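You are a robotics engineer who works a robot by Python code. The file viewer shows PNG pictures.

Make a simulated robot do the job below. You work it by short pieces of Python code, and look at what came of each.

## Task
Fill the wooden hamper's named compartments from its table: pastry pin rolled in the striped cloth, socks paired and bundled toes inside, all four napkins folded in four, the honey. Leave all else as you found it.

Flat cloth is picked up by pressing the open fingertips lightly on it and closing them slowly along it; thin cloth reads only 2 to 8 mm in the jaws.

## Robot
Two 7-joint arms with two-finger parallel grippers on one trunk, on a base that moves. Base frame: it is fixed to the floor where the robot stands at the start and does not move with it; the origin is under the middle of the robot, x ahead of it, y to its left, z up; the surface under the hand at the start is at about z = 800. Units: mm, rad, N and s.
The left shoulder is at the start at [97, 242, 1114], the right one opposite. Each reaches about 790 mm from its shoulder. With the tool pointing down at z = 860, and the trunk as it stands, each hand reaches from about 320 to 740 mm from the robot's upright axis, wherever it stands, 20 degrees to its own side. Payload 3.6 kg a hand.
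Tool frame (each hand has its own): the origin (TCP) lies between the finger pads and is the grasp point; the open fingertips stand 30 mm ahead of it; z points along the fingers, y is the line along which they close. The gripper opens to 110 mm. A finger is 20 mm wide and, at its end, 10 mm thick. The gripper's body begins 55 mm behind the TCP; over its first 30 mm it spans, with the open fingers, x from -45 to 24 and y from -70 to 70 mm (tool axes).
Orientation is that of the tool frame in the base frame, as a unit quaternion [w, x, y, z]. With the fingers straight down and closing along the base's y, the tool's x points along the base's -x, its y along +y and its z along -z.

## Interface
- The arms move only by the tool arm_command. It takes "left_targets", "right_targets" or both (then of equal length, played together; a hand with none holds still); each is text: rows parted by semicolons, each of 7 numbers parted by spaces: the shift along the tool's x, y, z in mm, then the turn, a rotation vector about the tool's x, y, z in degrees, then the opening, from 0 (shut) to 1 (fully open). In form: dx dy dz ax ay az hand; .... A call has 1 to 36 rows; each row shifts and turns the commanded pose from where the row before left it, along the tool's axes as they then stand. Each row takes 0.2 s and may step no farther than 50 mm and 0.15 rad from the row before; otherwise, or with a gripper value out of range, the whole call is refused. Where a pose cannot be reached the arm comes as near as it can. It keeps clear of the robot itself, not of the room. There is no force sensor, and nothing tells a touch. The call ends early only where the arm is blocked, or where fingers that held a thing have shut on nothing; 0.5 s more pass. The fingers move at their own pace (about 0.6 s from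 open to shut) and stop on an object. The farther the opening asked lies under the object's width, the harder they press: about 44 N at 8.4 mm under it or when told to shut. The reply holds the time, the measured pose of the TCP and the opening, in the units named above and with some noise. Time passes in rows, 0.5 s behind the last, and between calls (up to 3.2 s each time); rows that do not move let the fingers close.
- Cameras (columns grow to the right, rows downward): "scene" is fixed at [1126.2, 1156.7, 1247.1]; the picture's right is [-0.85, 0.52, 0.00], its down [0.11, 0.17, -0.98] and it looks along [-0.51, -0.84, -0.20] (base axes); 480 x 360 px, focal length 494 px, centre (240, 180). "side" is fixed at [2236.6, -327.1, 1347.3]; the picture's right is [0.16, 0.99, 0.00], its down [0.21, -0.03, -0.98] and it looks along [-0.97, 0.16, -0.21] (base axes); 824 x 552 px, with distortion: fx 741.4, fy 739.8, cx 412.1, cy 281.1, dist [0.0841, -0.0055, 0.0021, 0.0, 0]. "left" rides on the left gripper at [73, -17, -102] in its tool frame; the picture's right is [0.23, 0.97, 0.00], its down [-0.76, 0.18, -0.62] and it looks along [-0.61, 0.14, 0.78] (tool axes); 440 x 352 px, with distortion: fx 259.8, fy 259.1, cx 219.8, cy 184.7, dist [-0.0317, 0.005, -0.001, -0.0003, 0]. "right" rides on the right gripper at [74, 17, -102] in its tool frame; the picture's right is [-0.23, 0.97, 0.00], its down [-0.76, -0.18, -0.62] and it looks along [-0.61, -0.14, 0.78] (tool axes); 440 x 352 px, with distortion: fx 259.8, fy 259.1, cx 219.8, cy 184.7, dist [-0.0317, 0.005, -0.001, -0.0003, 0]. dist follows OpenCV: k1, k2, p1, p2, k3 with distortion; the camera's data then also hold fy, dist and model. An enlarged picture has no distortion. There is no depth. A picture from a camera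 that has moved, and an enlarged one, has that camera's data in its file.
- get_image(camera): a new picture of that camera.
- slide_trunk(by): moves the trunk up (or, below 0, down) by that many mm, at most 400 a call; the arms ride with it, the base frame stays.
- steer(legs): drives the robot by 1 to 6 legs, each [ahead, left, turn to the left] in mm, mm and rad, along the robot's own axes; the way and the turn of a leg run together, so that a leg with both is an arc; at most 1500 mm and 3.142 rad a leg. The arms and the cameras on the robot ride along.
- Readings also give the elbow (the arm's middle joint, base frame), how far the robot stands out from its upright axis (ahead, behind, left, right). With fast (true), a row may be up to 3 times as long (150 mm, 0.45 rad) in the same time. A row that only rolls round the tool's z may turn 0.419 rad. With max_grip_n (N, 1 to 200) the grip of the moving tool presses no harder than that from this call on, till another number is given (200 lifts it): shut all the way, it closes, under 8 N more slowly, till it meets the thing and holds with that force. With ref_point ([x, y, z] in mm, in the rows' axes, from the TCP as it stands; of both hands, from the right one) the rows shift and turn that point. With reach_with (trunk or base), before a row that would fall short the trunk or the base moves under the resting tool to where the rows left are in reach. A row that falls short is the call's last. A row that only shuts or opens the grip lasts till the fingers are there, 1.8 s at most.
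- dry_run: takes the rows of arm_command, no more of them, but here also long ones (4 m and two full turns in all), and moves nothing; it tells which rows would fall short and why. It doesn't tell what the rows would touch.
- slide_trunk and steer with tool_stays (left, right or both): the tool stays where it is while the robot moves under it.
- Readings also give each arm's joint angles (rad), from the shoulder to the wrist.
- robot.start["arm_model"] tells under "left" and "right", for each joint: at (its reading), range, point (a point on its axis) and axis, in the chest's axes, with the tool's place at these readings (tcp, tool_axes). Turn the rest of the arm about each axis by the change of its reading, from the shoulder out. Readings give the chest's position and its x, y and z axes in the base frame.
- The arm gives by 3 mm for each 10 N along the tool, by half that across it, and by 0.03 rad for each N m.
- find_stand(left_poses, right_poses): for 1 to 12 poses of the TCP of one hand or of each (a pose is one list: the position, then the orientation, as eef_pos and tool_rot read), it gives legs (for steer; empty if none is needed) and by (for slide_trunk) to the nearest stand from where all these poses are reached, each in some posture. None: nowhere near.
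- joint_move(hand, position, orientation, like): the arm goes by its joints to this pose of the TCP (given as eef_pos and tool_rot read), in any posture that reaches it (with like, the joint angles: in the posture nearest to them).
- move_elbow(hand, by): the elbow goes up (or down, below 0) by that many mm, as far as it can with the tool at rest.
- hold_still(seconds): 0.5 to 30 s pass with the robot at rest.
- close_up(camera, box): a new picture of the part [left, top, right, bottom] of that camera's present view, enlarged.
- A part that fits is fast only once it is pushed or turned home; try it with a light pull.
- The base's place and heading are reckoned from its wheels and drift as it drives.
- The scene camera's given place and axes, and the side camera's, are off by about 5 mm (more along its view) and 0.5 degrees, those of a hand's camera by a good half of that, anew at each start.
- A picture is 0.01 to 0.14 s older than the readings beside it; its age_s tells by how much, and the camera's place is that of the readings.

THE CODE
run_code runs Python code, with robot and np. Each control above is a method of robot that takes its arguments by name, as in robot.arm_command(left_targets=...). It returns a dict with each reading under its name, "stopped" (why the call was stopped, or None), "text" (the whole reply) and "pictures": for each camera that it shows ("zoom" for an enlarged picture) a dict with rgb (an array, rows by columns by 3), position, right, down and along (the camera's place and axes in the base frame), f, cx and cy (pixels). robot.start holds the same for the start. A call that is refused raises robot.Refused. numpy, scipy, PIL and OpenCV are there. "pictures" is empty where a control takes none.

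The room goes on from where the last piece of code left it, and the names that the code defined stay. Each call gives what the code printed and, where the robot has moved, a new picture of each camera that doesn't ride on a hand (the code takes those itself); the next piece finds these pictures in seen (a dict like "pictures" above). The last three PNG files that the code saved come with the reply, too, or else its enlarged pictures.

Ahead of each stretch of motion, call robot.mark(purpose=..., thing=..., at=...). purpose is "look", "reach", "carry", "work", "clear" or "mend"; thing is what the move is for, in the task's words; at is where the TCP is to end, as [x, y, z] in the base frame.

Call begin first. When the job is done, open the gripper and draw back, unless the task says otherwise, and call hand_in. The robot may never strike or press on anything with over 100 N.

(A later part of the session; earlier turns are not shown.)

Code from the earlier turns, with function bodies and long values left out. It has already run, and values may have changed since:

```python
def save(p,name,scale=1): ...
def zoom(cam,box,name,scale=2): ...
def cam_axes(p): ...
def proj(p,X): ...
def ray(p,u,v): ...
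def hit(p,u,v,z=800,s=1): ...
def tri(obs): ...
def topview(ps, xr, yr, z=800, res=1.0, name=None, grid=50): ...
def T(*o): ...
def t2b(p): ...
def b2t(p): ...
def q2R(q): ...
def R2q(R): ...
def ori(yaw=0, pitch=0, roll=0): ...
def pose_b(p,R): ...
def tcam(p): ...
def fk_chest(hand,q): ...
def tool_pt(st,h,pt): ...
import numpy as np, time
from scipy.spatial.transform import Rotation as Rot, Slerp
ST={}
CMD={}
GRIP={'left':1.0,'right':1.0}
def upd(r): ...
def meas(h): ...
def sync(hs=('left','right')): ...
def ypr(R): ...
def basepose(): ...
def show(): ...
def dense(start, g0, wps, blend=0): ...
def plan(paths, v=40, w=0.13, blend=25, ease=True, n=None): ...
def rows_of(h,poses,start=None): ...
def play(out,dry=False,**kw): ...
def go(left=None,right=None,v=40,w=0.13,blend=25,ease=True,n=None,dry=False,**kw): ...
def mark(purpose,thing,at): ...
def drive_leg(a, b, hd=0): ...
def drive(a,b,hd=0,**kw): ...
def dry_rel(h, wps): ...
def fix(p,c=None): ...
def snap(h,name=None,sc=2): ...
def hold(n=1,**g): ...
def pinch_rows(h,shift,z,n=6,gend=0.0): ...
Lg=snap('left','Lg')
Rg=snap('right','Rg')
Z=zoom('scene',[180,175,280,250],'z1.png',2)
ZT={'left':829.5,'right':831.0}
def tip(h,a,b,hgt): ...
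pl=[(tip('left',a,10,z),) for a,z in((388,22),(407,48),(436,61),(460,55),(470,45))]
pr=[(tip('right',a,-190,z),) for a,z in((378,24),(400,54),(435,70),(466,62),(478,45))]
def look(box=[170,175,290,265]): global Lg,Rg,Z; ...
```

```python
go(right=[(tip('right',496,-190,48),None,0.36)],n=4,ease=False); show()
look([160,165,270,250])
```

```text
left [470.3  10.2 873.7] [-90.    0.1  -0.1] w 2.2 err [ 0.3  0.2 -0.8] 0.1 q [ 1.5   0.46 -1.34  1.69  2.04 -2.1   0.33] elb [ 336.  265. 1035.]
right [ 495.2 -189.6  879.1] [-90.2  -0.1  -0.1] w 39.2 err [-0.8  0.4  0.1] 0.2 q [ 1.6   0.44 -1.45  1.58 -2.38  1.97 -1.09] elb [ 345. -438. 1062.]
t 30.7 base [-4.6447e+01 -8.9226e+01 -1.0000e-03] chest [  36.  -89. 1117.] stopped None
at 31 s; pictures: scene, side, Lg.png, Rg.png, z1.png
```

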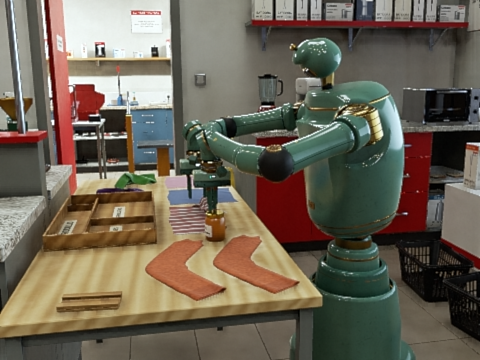

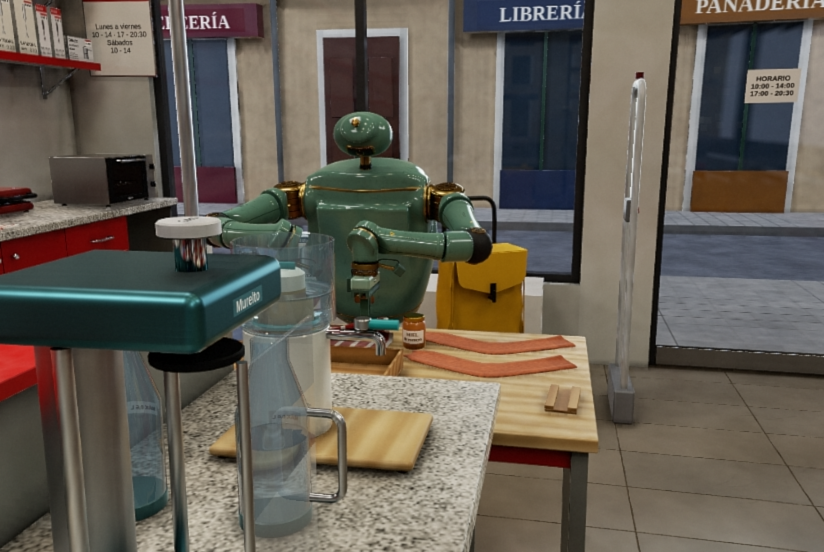

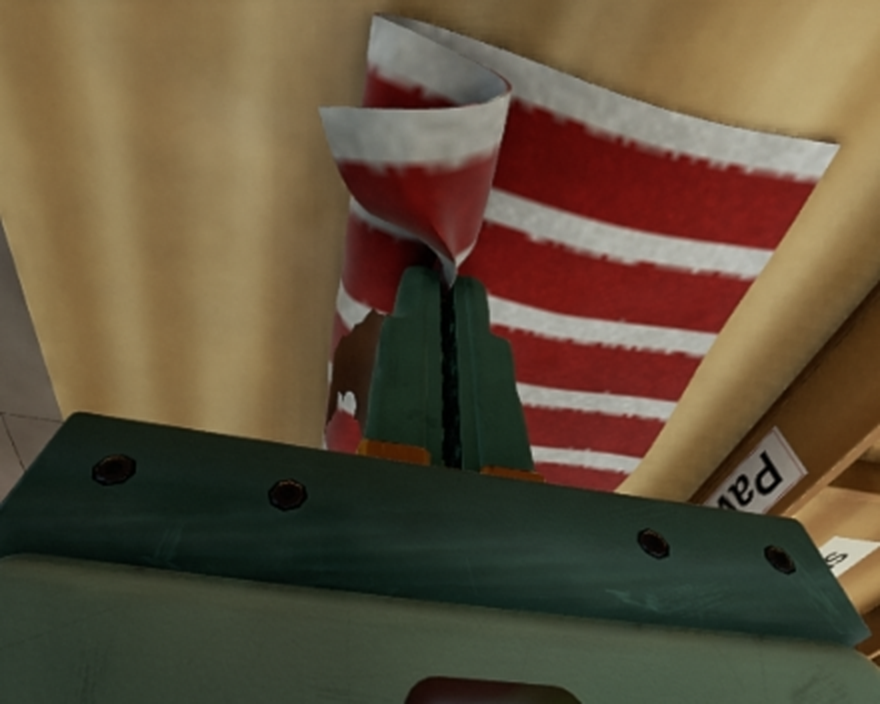

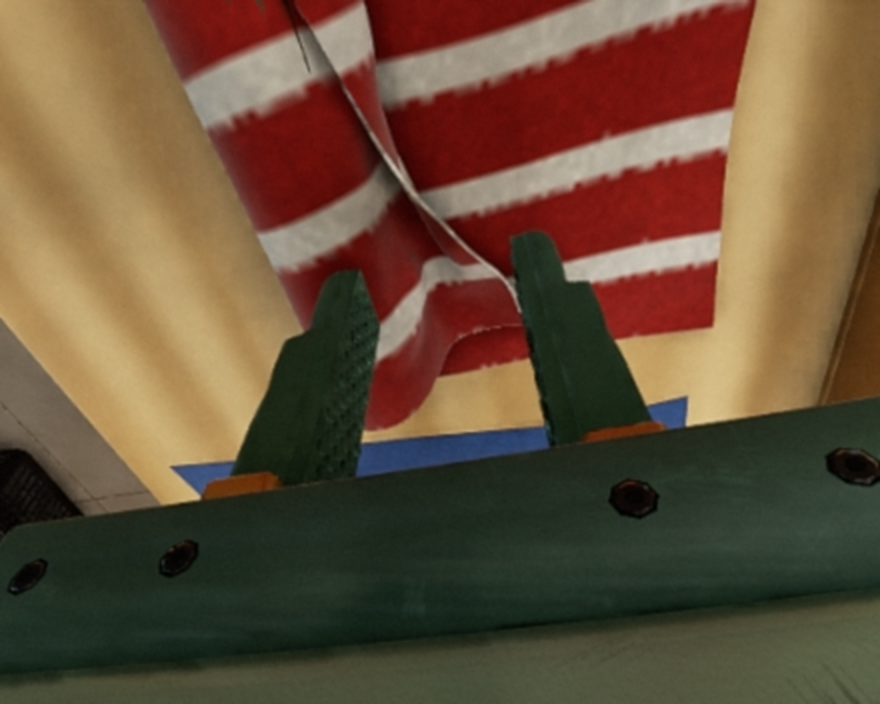

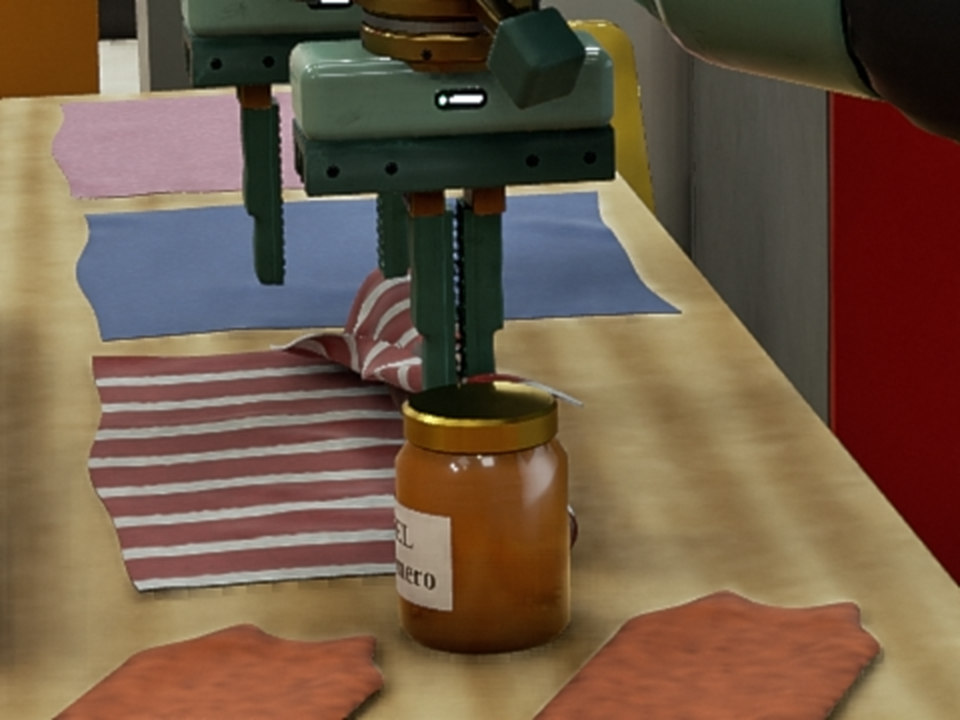

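```python
go(left=[(tip('left',478,10,47),None,0.1),(tip('left',498,10,48),None,0.36)],n=5,ease=False,blend=0); show()
look([160,165,270,250])
```

```text
left [497.5  10.  877.1] [-90.    0.2  -0.1] w 39.2 err [-0.5  0.  -0.4] 0.2 q [ 1.51  0.41 -1.32  1.56  2.03 -2.1   0.24] elb [ 342.  252. 1038.]
right [ 495.2 -189.5  879.1] [-90.2  -0.1  -0.1] w 39.2 err [-0.8  0.5  0.1] 0.2 q [ 1.6   0.44 -1.45  1.58 -2.39  1.97 -1.09] elb [ 345. -438. 1062.]
t 32.2 base [-4.6447e+01 -8.9226e+01 -1.0000e-03] chest [  36.  -89. 1117.] stopped None
at 32 s; pictures: scene, side, Lg.png, Rg.png, z1.png
```

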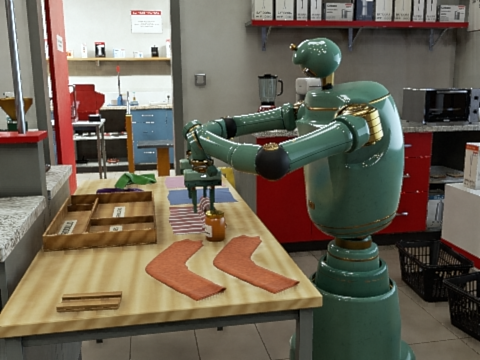

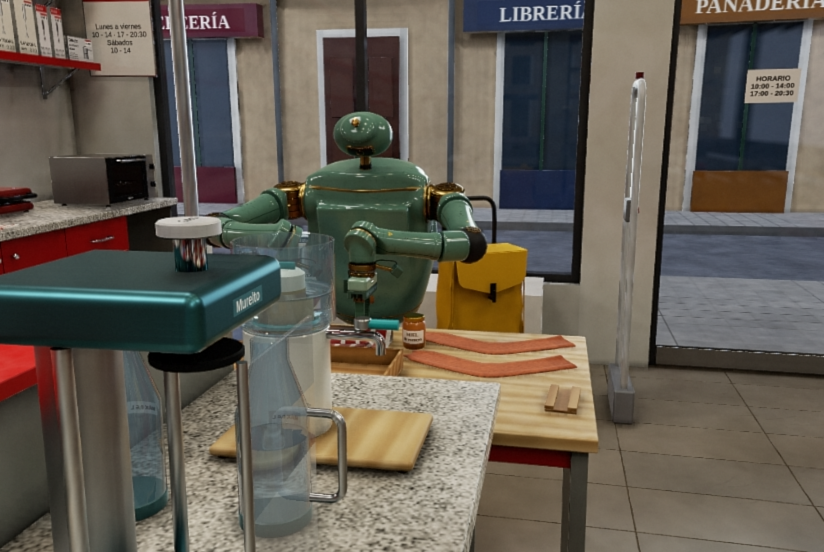

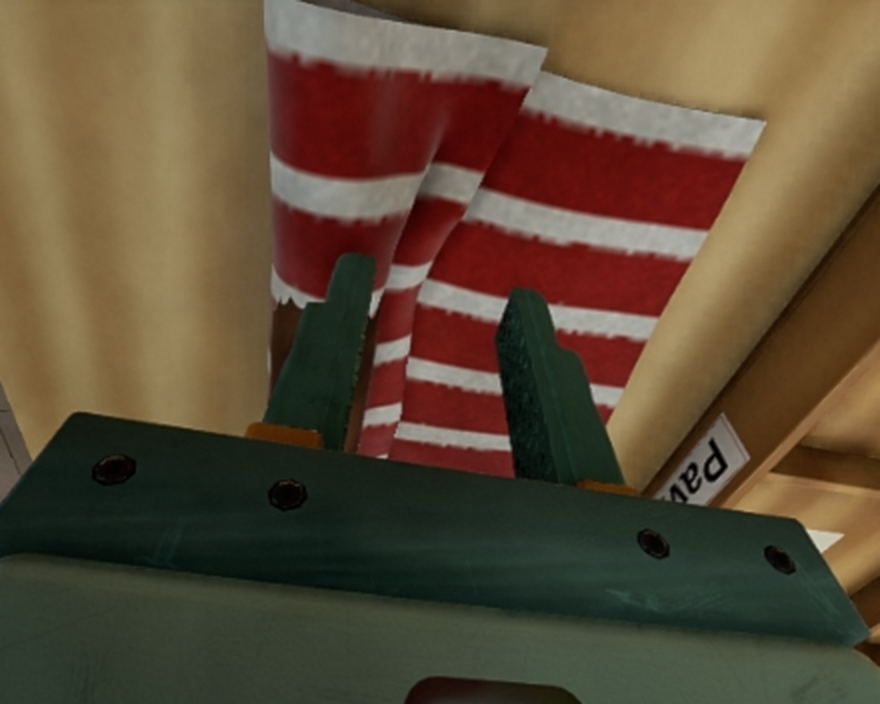

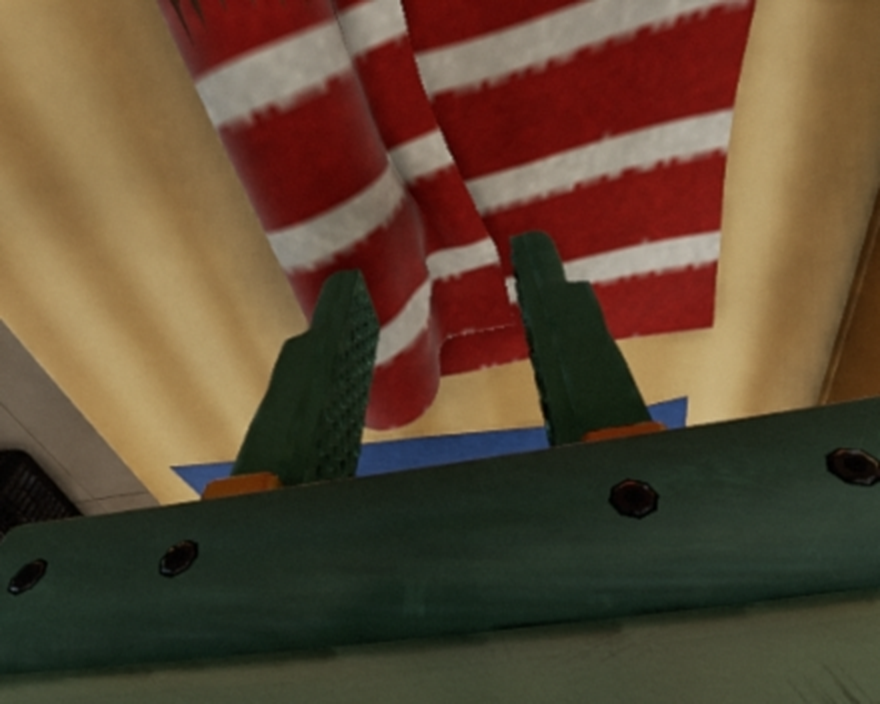

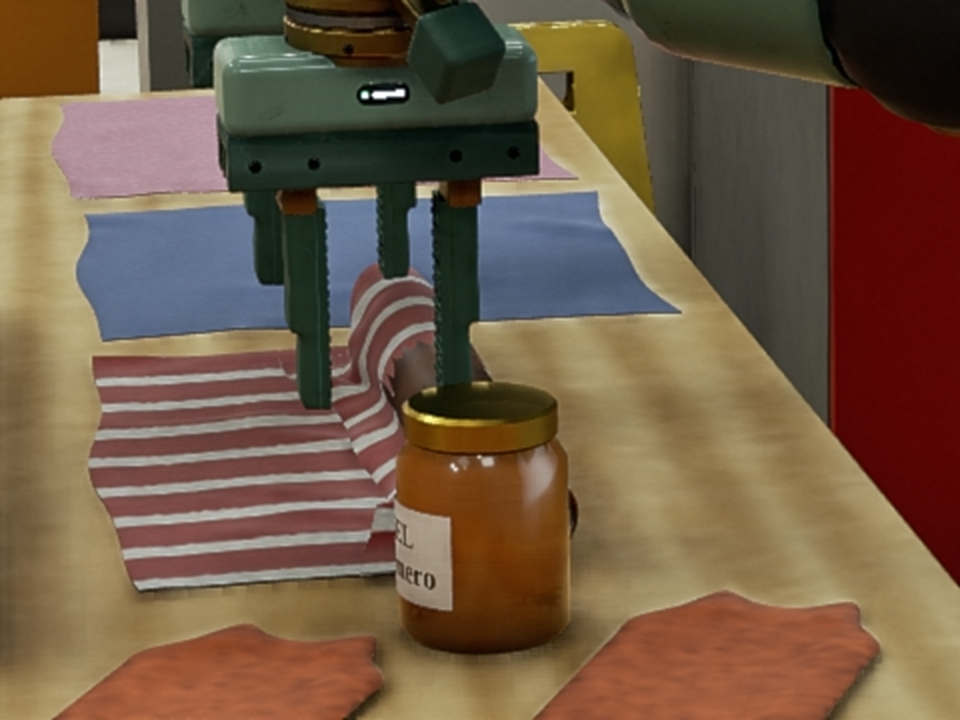

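```python
zoom('scene',[190,190,245,235],'z1.png',2)
zoom('left',[100,100,260,240],'z2.png',2)
topview([Rg],(380,620),(-300,-80),z=803,res=0.4,name='t.png',grid=20)
print([hit(Lg,u,v,803,2).round(1) for u,v in ((547,47),(465,215),(420,285),(398,420),(390,458))])
print([hit(Rg,u,v,803,2).round(1) for u,v in ((402,2),(432,110),(493,240),(512,325))])
print([hit(Lg,u,v,820,2).round(1) for u,v in ((265,5),(270,160),(270,380))], [hit(Rg,u,v,821,2).round(1) for u,v in ((160,2),(230,150),(305,325))])
```

```text
[array([514.4,  74.6, 803. ]), array([504. ,  19.5, 803. ]), array([494.3, -11.5, 803. ]), array([498.7, -84.7, 803. ]), array([ 499.5, -111.9,  803. ])]
[array([ 496.7, -128.7,  803. ]), array([ 498.3, -157.1,  803. ]), array([ 509.3, -203. ,  803. ]), array([ 510.8, -240.2,  803. ])]
[array([438.1,  68.6, 820. ]), array([440.7,  29.6, 820. ]), array([443. , -57.9, 820. ])] [array([ 440.3, -114.3,  821. ]), array([ 441. , -150.6,  821. ]), array([ 439.2, -211.6,  821. ])]
at 32 s; pictures: z1.png, z2.png, t.png
```

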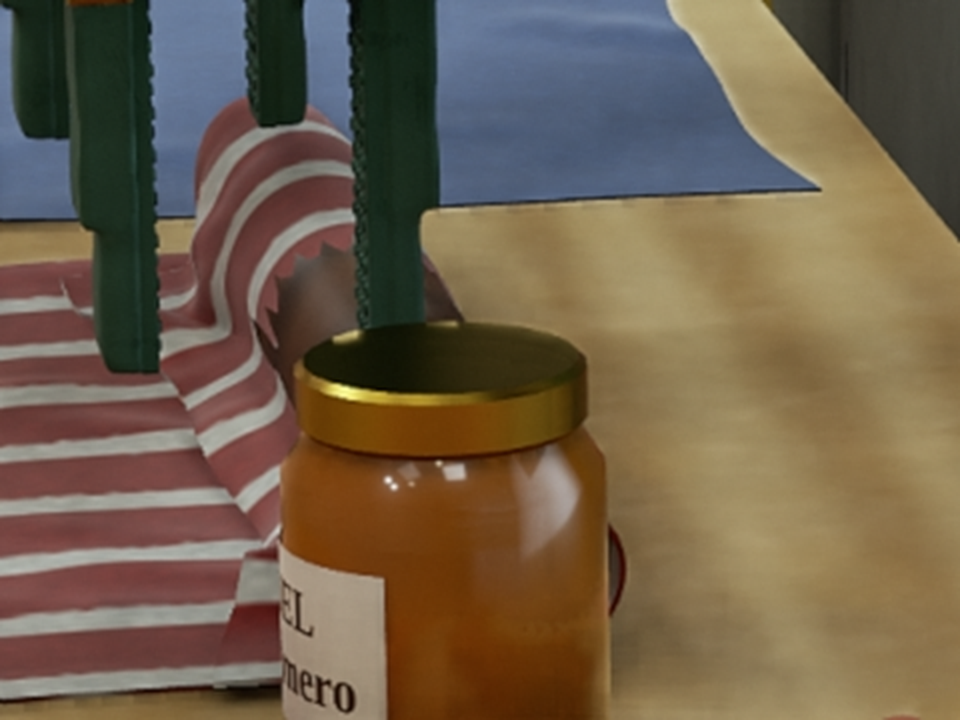

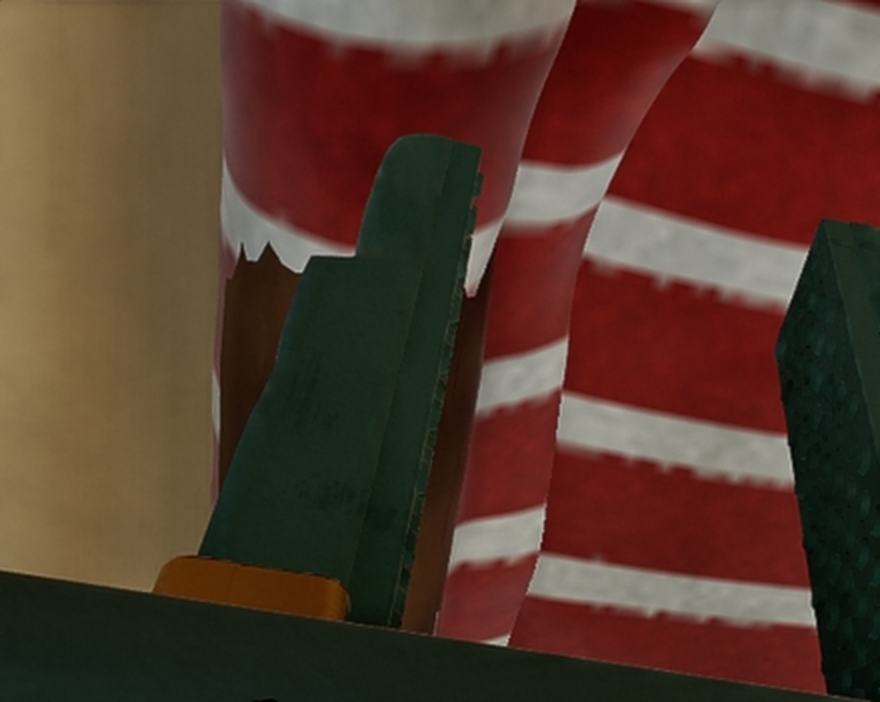

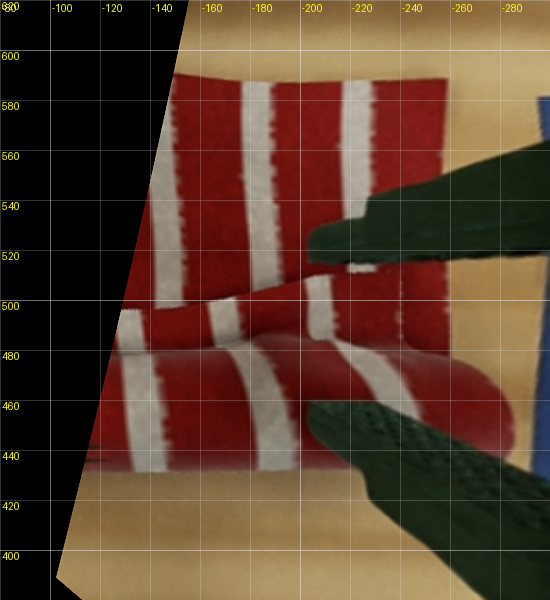

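```python
def RY(d): return Rot.from_euler('y',d,degrees=True)
def RX(d): return Rot.from_euler('x',d,degrees=True)
def around(h,a,b,hc,ang,depth=9,yaw=-90):
    # pose that holds the roll's axis at (a, height hc), fingertips 'depth' past the axis, turned forward by ang
    R=RY(ang)*ori(yaw); c=np.array([a,b,ZT[h]-30+hc]); return c-R.apply([0,0,30-depth]),R
B={'left':5,'right':-185}
g=57/110
P={h:[(tip(h,464,B[h],50),None,g),(tip(h,461,B[h],30),None,g),around(h,461,B[h],20.5,0)+(g,),around(h,462,B[h],42,8),around(h,466,B[h],36,30),around(h,470,B[h],26,38)] for h in B}
go(**P,dry=True)
```

```text
9 rows: every row is in reach
at 32 s; pictures: scene, side
```

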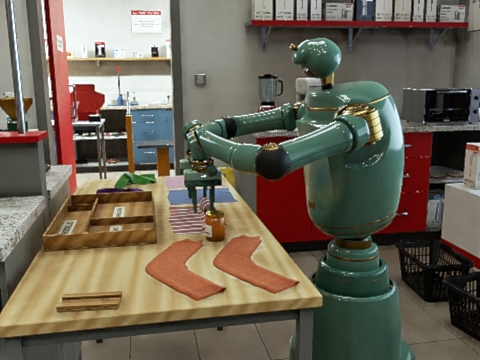

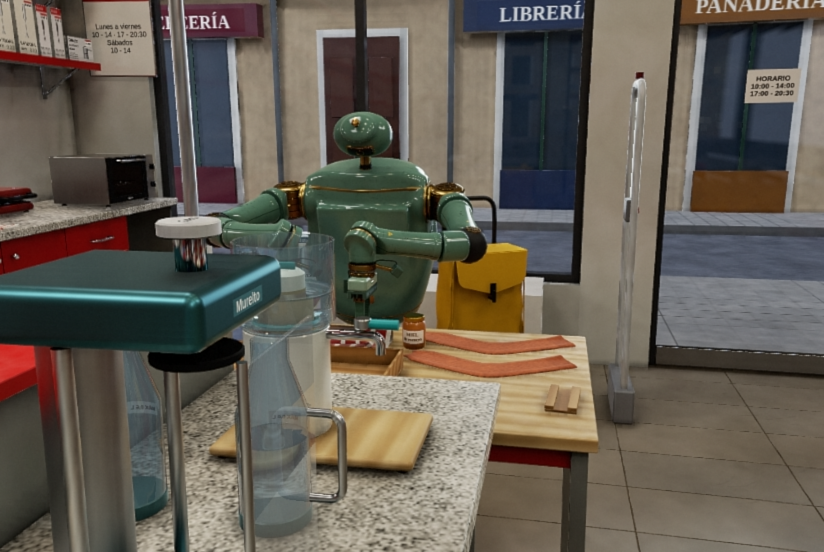

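```python
mark('work','pastry pin in the striped cloth',[470,5,845])
go(**{h:P[h][:3] for h in B},v=20,blend=10)
play({h:[(CMD[h][0],CMD[h][1],x) for x in (0.42,0.3,0.2,0.2)] for h in B},max_grip_n=22); show()
go(**{h:[P[h][3]] for h in B},v=10); show()
look([160,165,270,250])
```

```text
left [461.3   5.5 840.1] [-90.2   0.1   0.1] w 39.4 err [ 0.3  0.5 -0.9] 0.2 q [ 1.41  0.45 -1.34  1.7   1.93 -2.06  0.31] elb [ 329.  263. 1011.]
right [ 460.  -184.5  842.6] [-90.3   0.1  -0.1] w 39.4 err [-1.   0.5  0.1] 0.3 q [ 1.5   0.47 -1.45  1.71 -2.46  1.95 -0.98] elb [ 335. -446. 1034.]
t 36.0 base [-4.6447e+01 -8.9226e+01 -1.0000e-03] chest [  35.  -89. 1118.] stopped None
left [464.8   4.8 862.3] [-89.9   0.2  -7.9] w 39.4 err [-0.1 -0.2  0. ] 0.3 q [ 1.49  0.41 -1.35  1.58  2.16 -2.13  0.3 ] elb [ 340.  253. 1033.]
right [ 464.1 -184.7  863.8] [-90.2   0.2  -8. ] w 39.7 err [-0.8  0.3  0. ] 0.3 q [ 1.56  0.43 -1.45  1.58 -2.33  2.04 -1.1 ] elb [ 344. -434. 1051.]
t 37.3 base [-4.6447e+01 -8.9226e+01 -1.0000e-03] chest [  36.  -89. 1118.] stopped None
at 38 s; pictures: scene, side, Lg.png, Rg.png, z1.png
```

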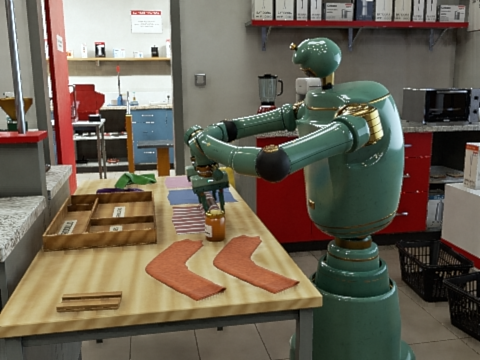

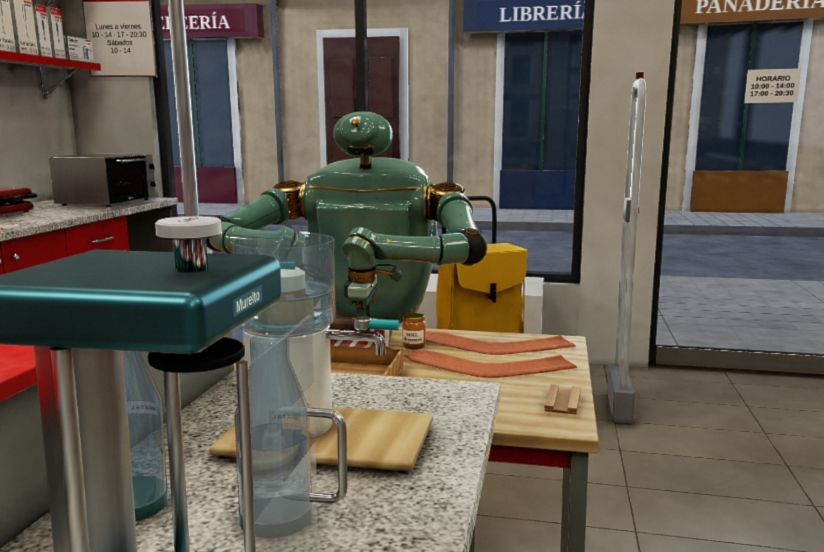

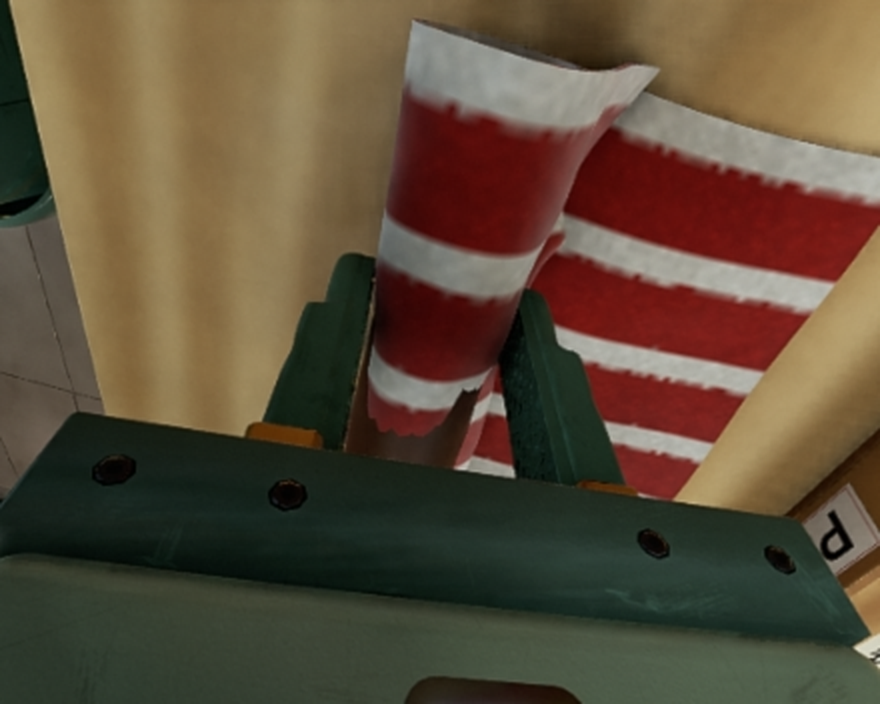

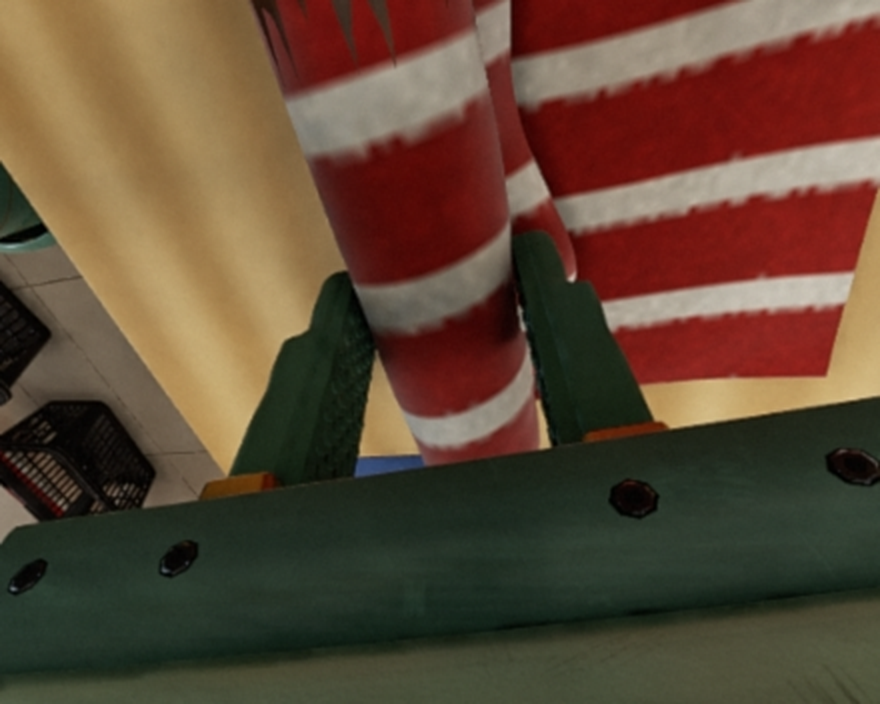

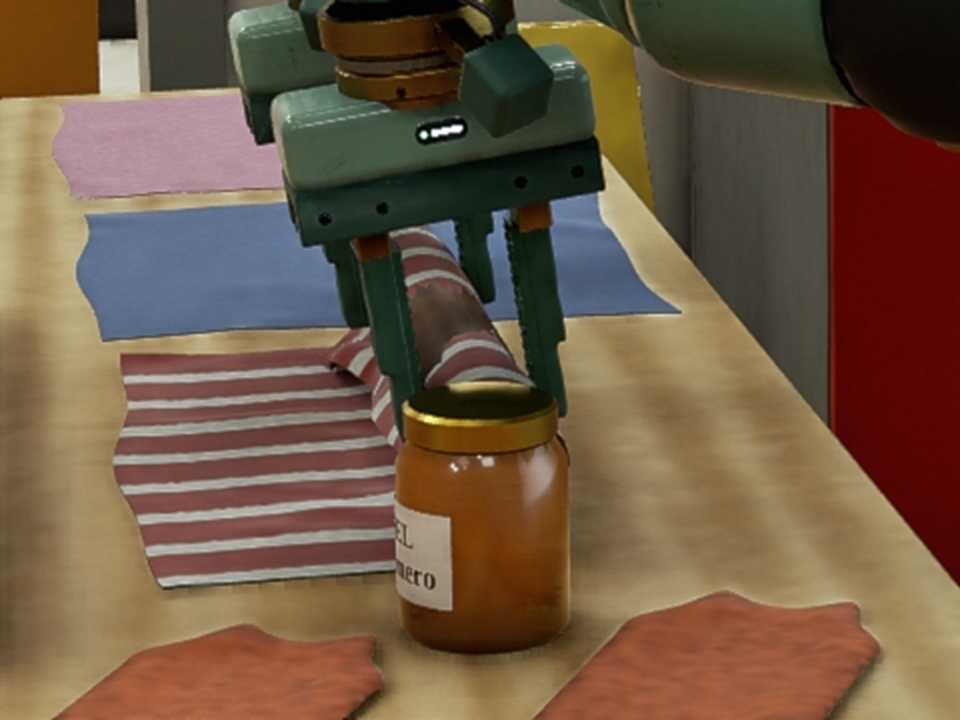

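```python
P2={h:[around(h,465,B[h],42,25),around(h,468,B[h],41,42),around(h,474,B[h],34,45),around(h,479,B[h],29.5,42)] for h in B}
go(**P2,w=0.1,v=8,dry=True)
go(**P2,w=0.1,v=8,blend=4); show()
look([160,165,270,250])
```

```text
10 rows: left hand would fall short: row 7, 8 (row 7: joint 5 at its end (1 is at the shoulder); short by 3.0 mm and 0.07 rad; another posture of the arm reaches the last pose; with reach_with the robot looks for a place from which the rows are in reach)
left [481.1   4.3 856. ] [-89.8   0.3 -38.7] w 39.2 err [-11.9  -0.7  11.4] 3.3 q [ 1.53  0.12 -1.42  0.81  2.86 -2.65  0.29] elb [ 359.  163. 1039.]
right [ 482.2 -184.9  856.8] [-90.   0. -42.] w 39.4 err [-10.9   0.1  10.7] 0.0 q [ 1.66  0.08 -1.79  0.7  -2.02  2.48 -1.89] elb [ 365. -325. 1067.]
t 43.7 base [-4.6447e+01 -8.9226e+01 -1.0000e-03] chest [  36.  -89. 1118.] stopped None
at 45 s; pictures: scene, side, Lg.png, Rg.png, z1.png
```

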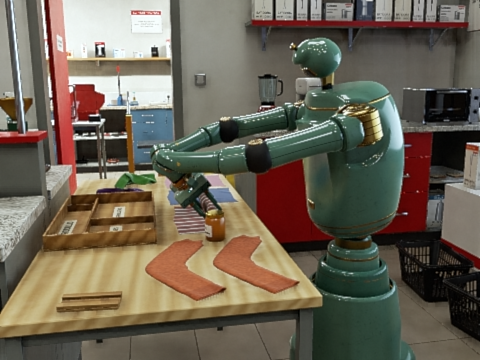

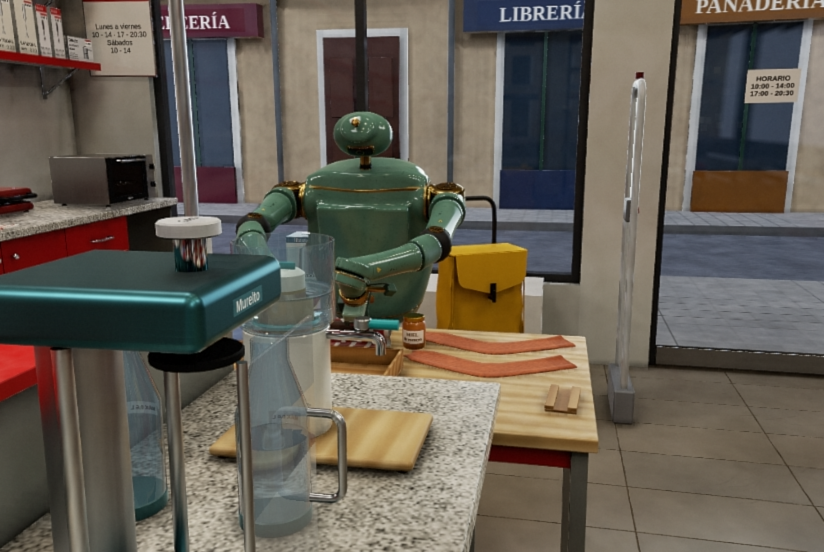

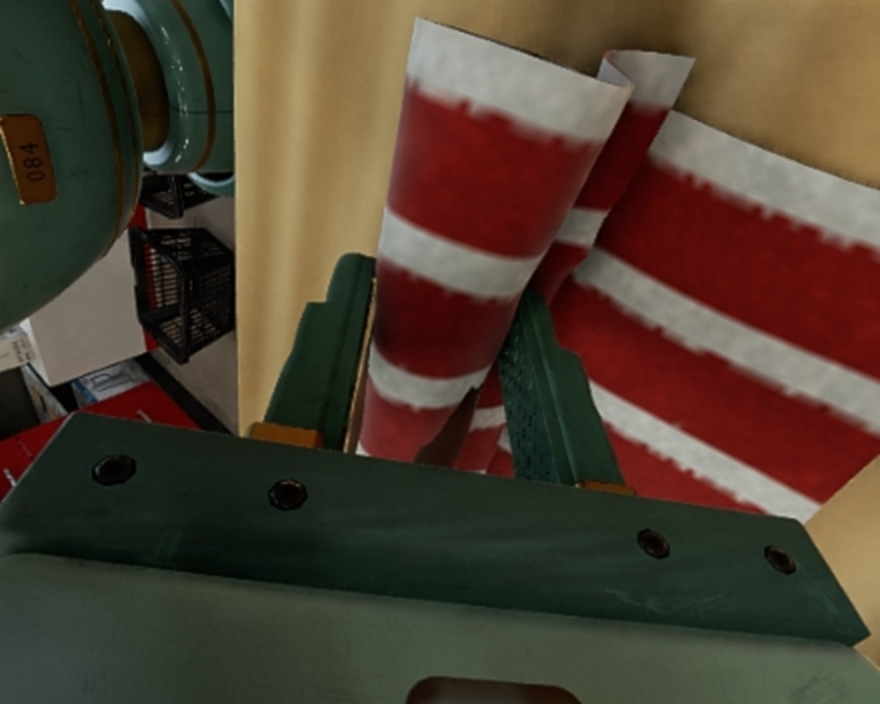

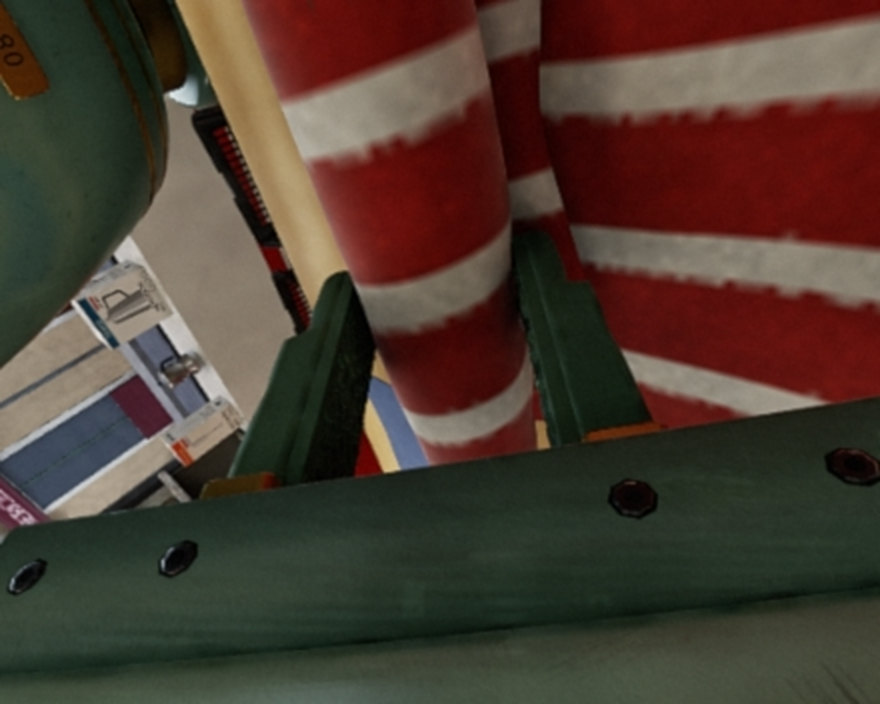

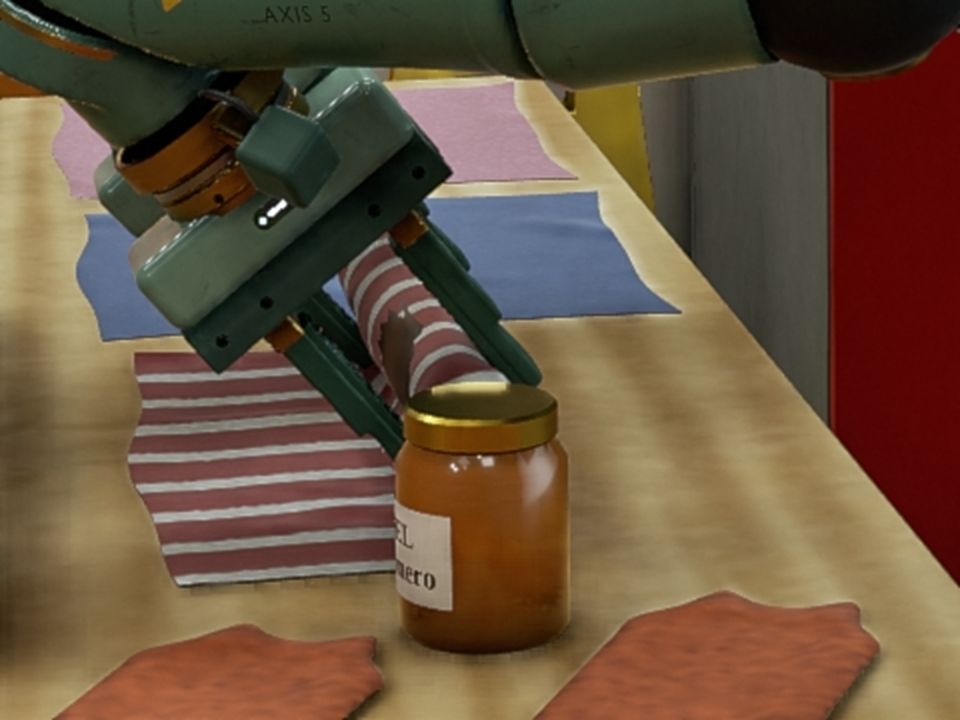

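```python
lib2=r'''
def play(out,dry=False,check=True,**kw):
    n=len(next(iter(out.values()))); r=None
    for i in range(0,n,36):
        a={h+'_targets':'; '.join(rows_of(h,ps[i:i+36])) for h,ps in out.items()}
        if dry or check:
            t=robot.dry_run(**a)['text'].replace('with reach_with the robot looks for a place from which the rows are in reach','')
            if dry: print(n,'rows:',t); return 'every row is in reach' in t
            if 'every row is in reach' not in t: raise RuntimeError('not moved: '+t)
        r=robot.arm_command(**a,**kw); upd(r); ST['text']=r['text']
        for h,ps in out.items():
            l=ps[i:i+36][-1]; CMD[h]=(l[0],l[1]); GRIP[h]=l[2]
        if r['stopped'] or 'short' in r['text']:
            print('STOPPED',r['stopped'],r['text'][:400]); sync(out.keys()); raise RuntimeError('stopped: '+str(r['stopped']))
    return r
'''
exec(lib2); open('/workdir/lib.py','a').write(lib2)
sync()
for h in B:
    p,R_=meas(h); print(h,'axis',(p+R_.apply([0,0,21])).round(1))
print([hit(Lg,u,v,803,2).round(1) for u,v in ((605,52),(695,57),(590,250),(500,440))])
print([hit(Rg,u,v,804,2).round(1) for u,v in ((540,2),(545,150),(582,275))])
zoom('left',[230,0,400,140],'z2.png',2); zoom('scene',[180,190,235,235],'z1.png',2)
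```

```text
left axis [468.    4.2 839.6]
right axis [ 468.1 -184.9  841.2]
[array([471.9,  72.8, 803. ]), array([493.1,  77.5, 803. ]), array([488.8,  26.1, 803. ]), array([486.9, -57. , 803. ])]
[array([ 480.3, -129.1,  804. ]), array([ 477.5, -160.6,  804. ]), array([ 485.5, -195.4,  804. ])]
at 48 s; pictures: z2.png, z1.png
```

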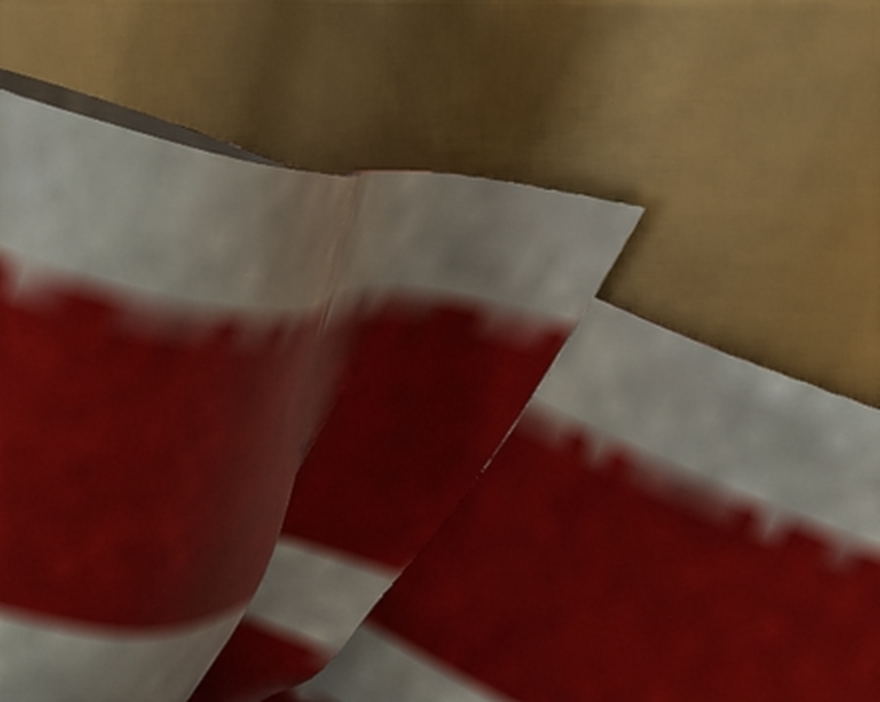

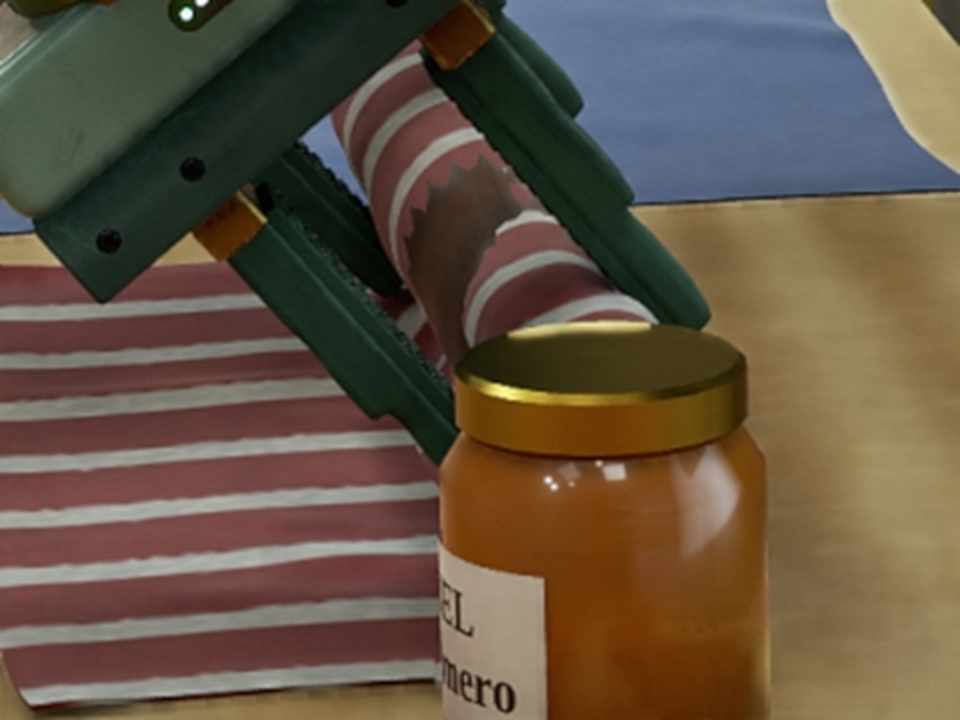

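```python
P2={h:[around(h,470,B[h],57,35),around(h,476,B[h],48,35)] for h in B}
go(**P2,w=0.1,v=8,blend=4); show()
look([160,165,270,250])
```

```text
left [488.3   4.4 864.7] [-89.8   0.  -34.7] w 36.7 err [ 0.3 -0.6 -0. ] 0.4 q [ 1.56  0.15 -1.43  0.87  2.78 -2.56  0.24] elb [ 360.  171. 1048.]
right [ 487.5 -184.2  866.7] [-90.1   0.2 -35.4] w 38.9 err [-0.6  0.8  0.5] 0.5 q [ 1.67  0.16 -1.69  0.87 -2.04  2.36 -1.7 ] elb [ 365. -350. 1074.]
t 53.1 base [-4.6447e+01 -8.9226e+01 -1.0000e-03] chest [  36.  -89. 1118.] stopped None
at 54 s; pictures: scene, side, Lg.png, Rg.png, z1.png
```

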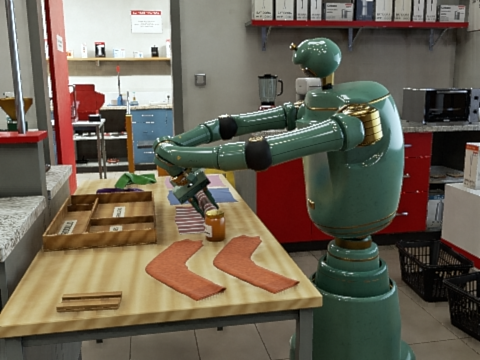

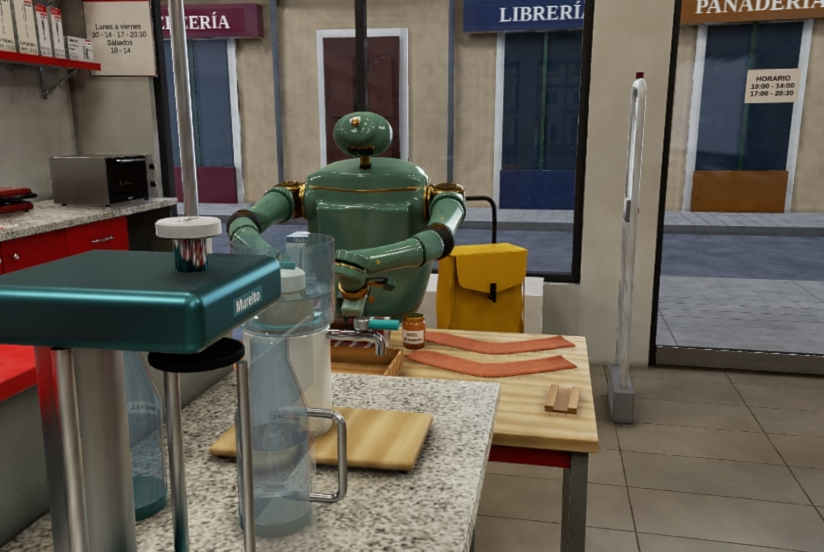

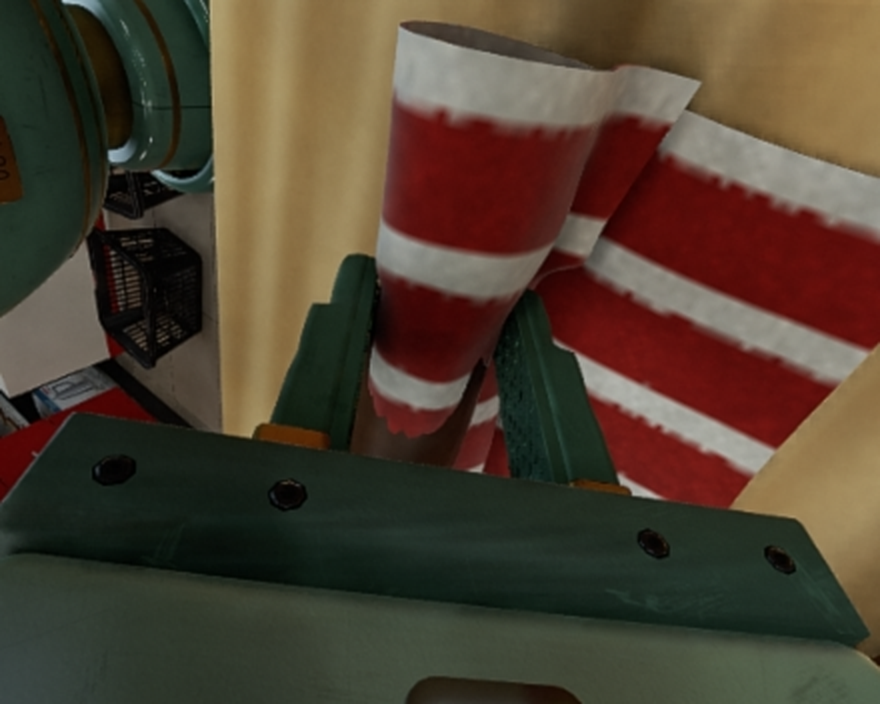

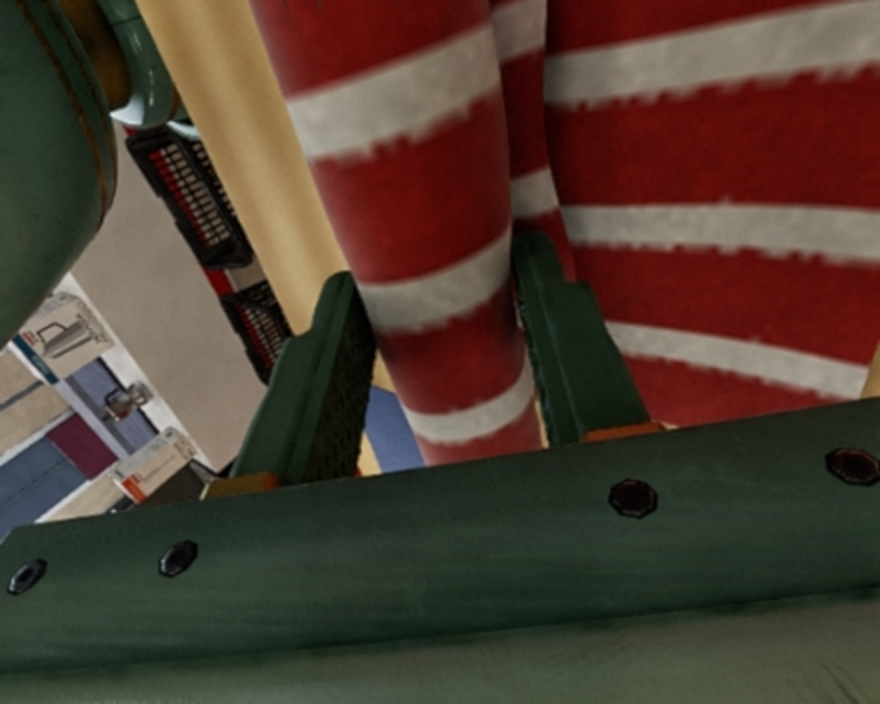

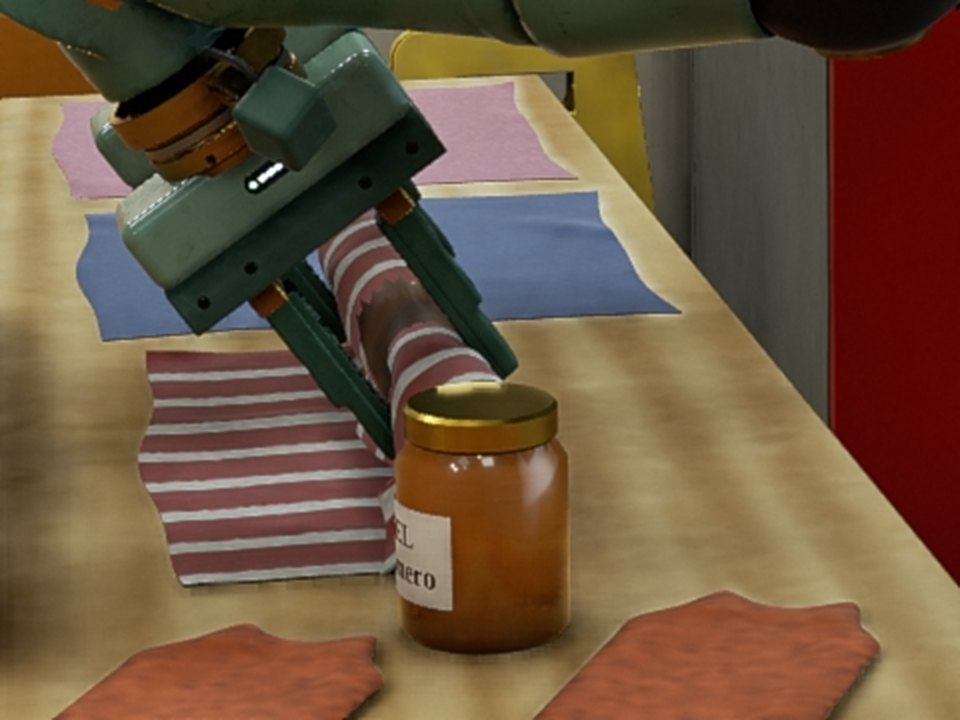

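```python
P2={h:[around(h,486,B[h],40,35),around(h,497,B[h],33,33),around(h,502,B[h],27,31)] for h in B}
go(**P2,w=0.1,v=8,blend=4); show()
look([160,165,270,250])
```

```text
left [513.5   5.5 845. ] [-90.    0.1 -30.6] w 36.7 err [0.7 0.5 0.5] 0.4 q [ 1.53  0.07 -1.35  0.7   2.56 -2.5   0.07] elb [ 359.  147. 1039.]
right [ 513.2 -183.6  846.5] [-90.2  -0.1 -31.6] w 38.9 err [0.3 1.4 0.5] 0.7 q [ 1.65  0.07 -1.71  0.68 -2.06  2.29 -1.78] elb [ 364. -324. 1066.]
t 59.0 base [-4.6447e+01 -8.9226e+01 -1.0000e-03] chest [  36.  -88. 1118.] stopped None
at 60 s; pictures: scene, side, Lg.png, Rg.png, z1.png
```

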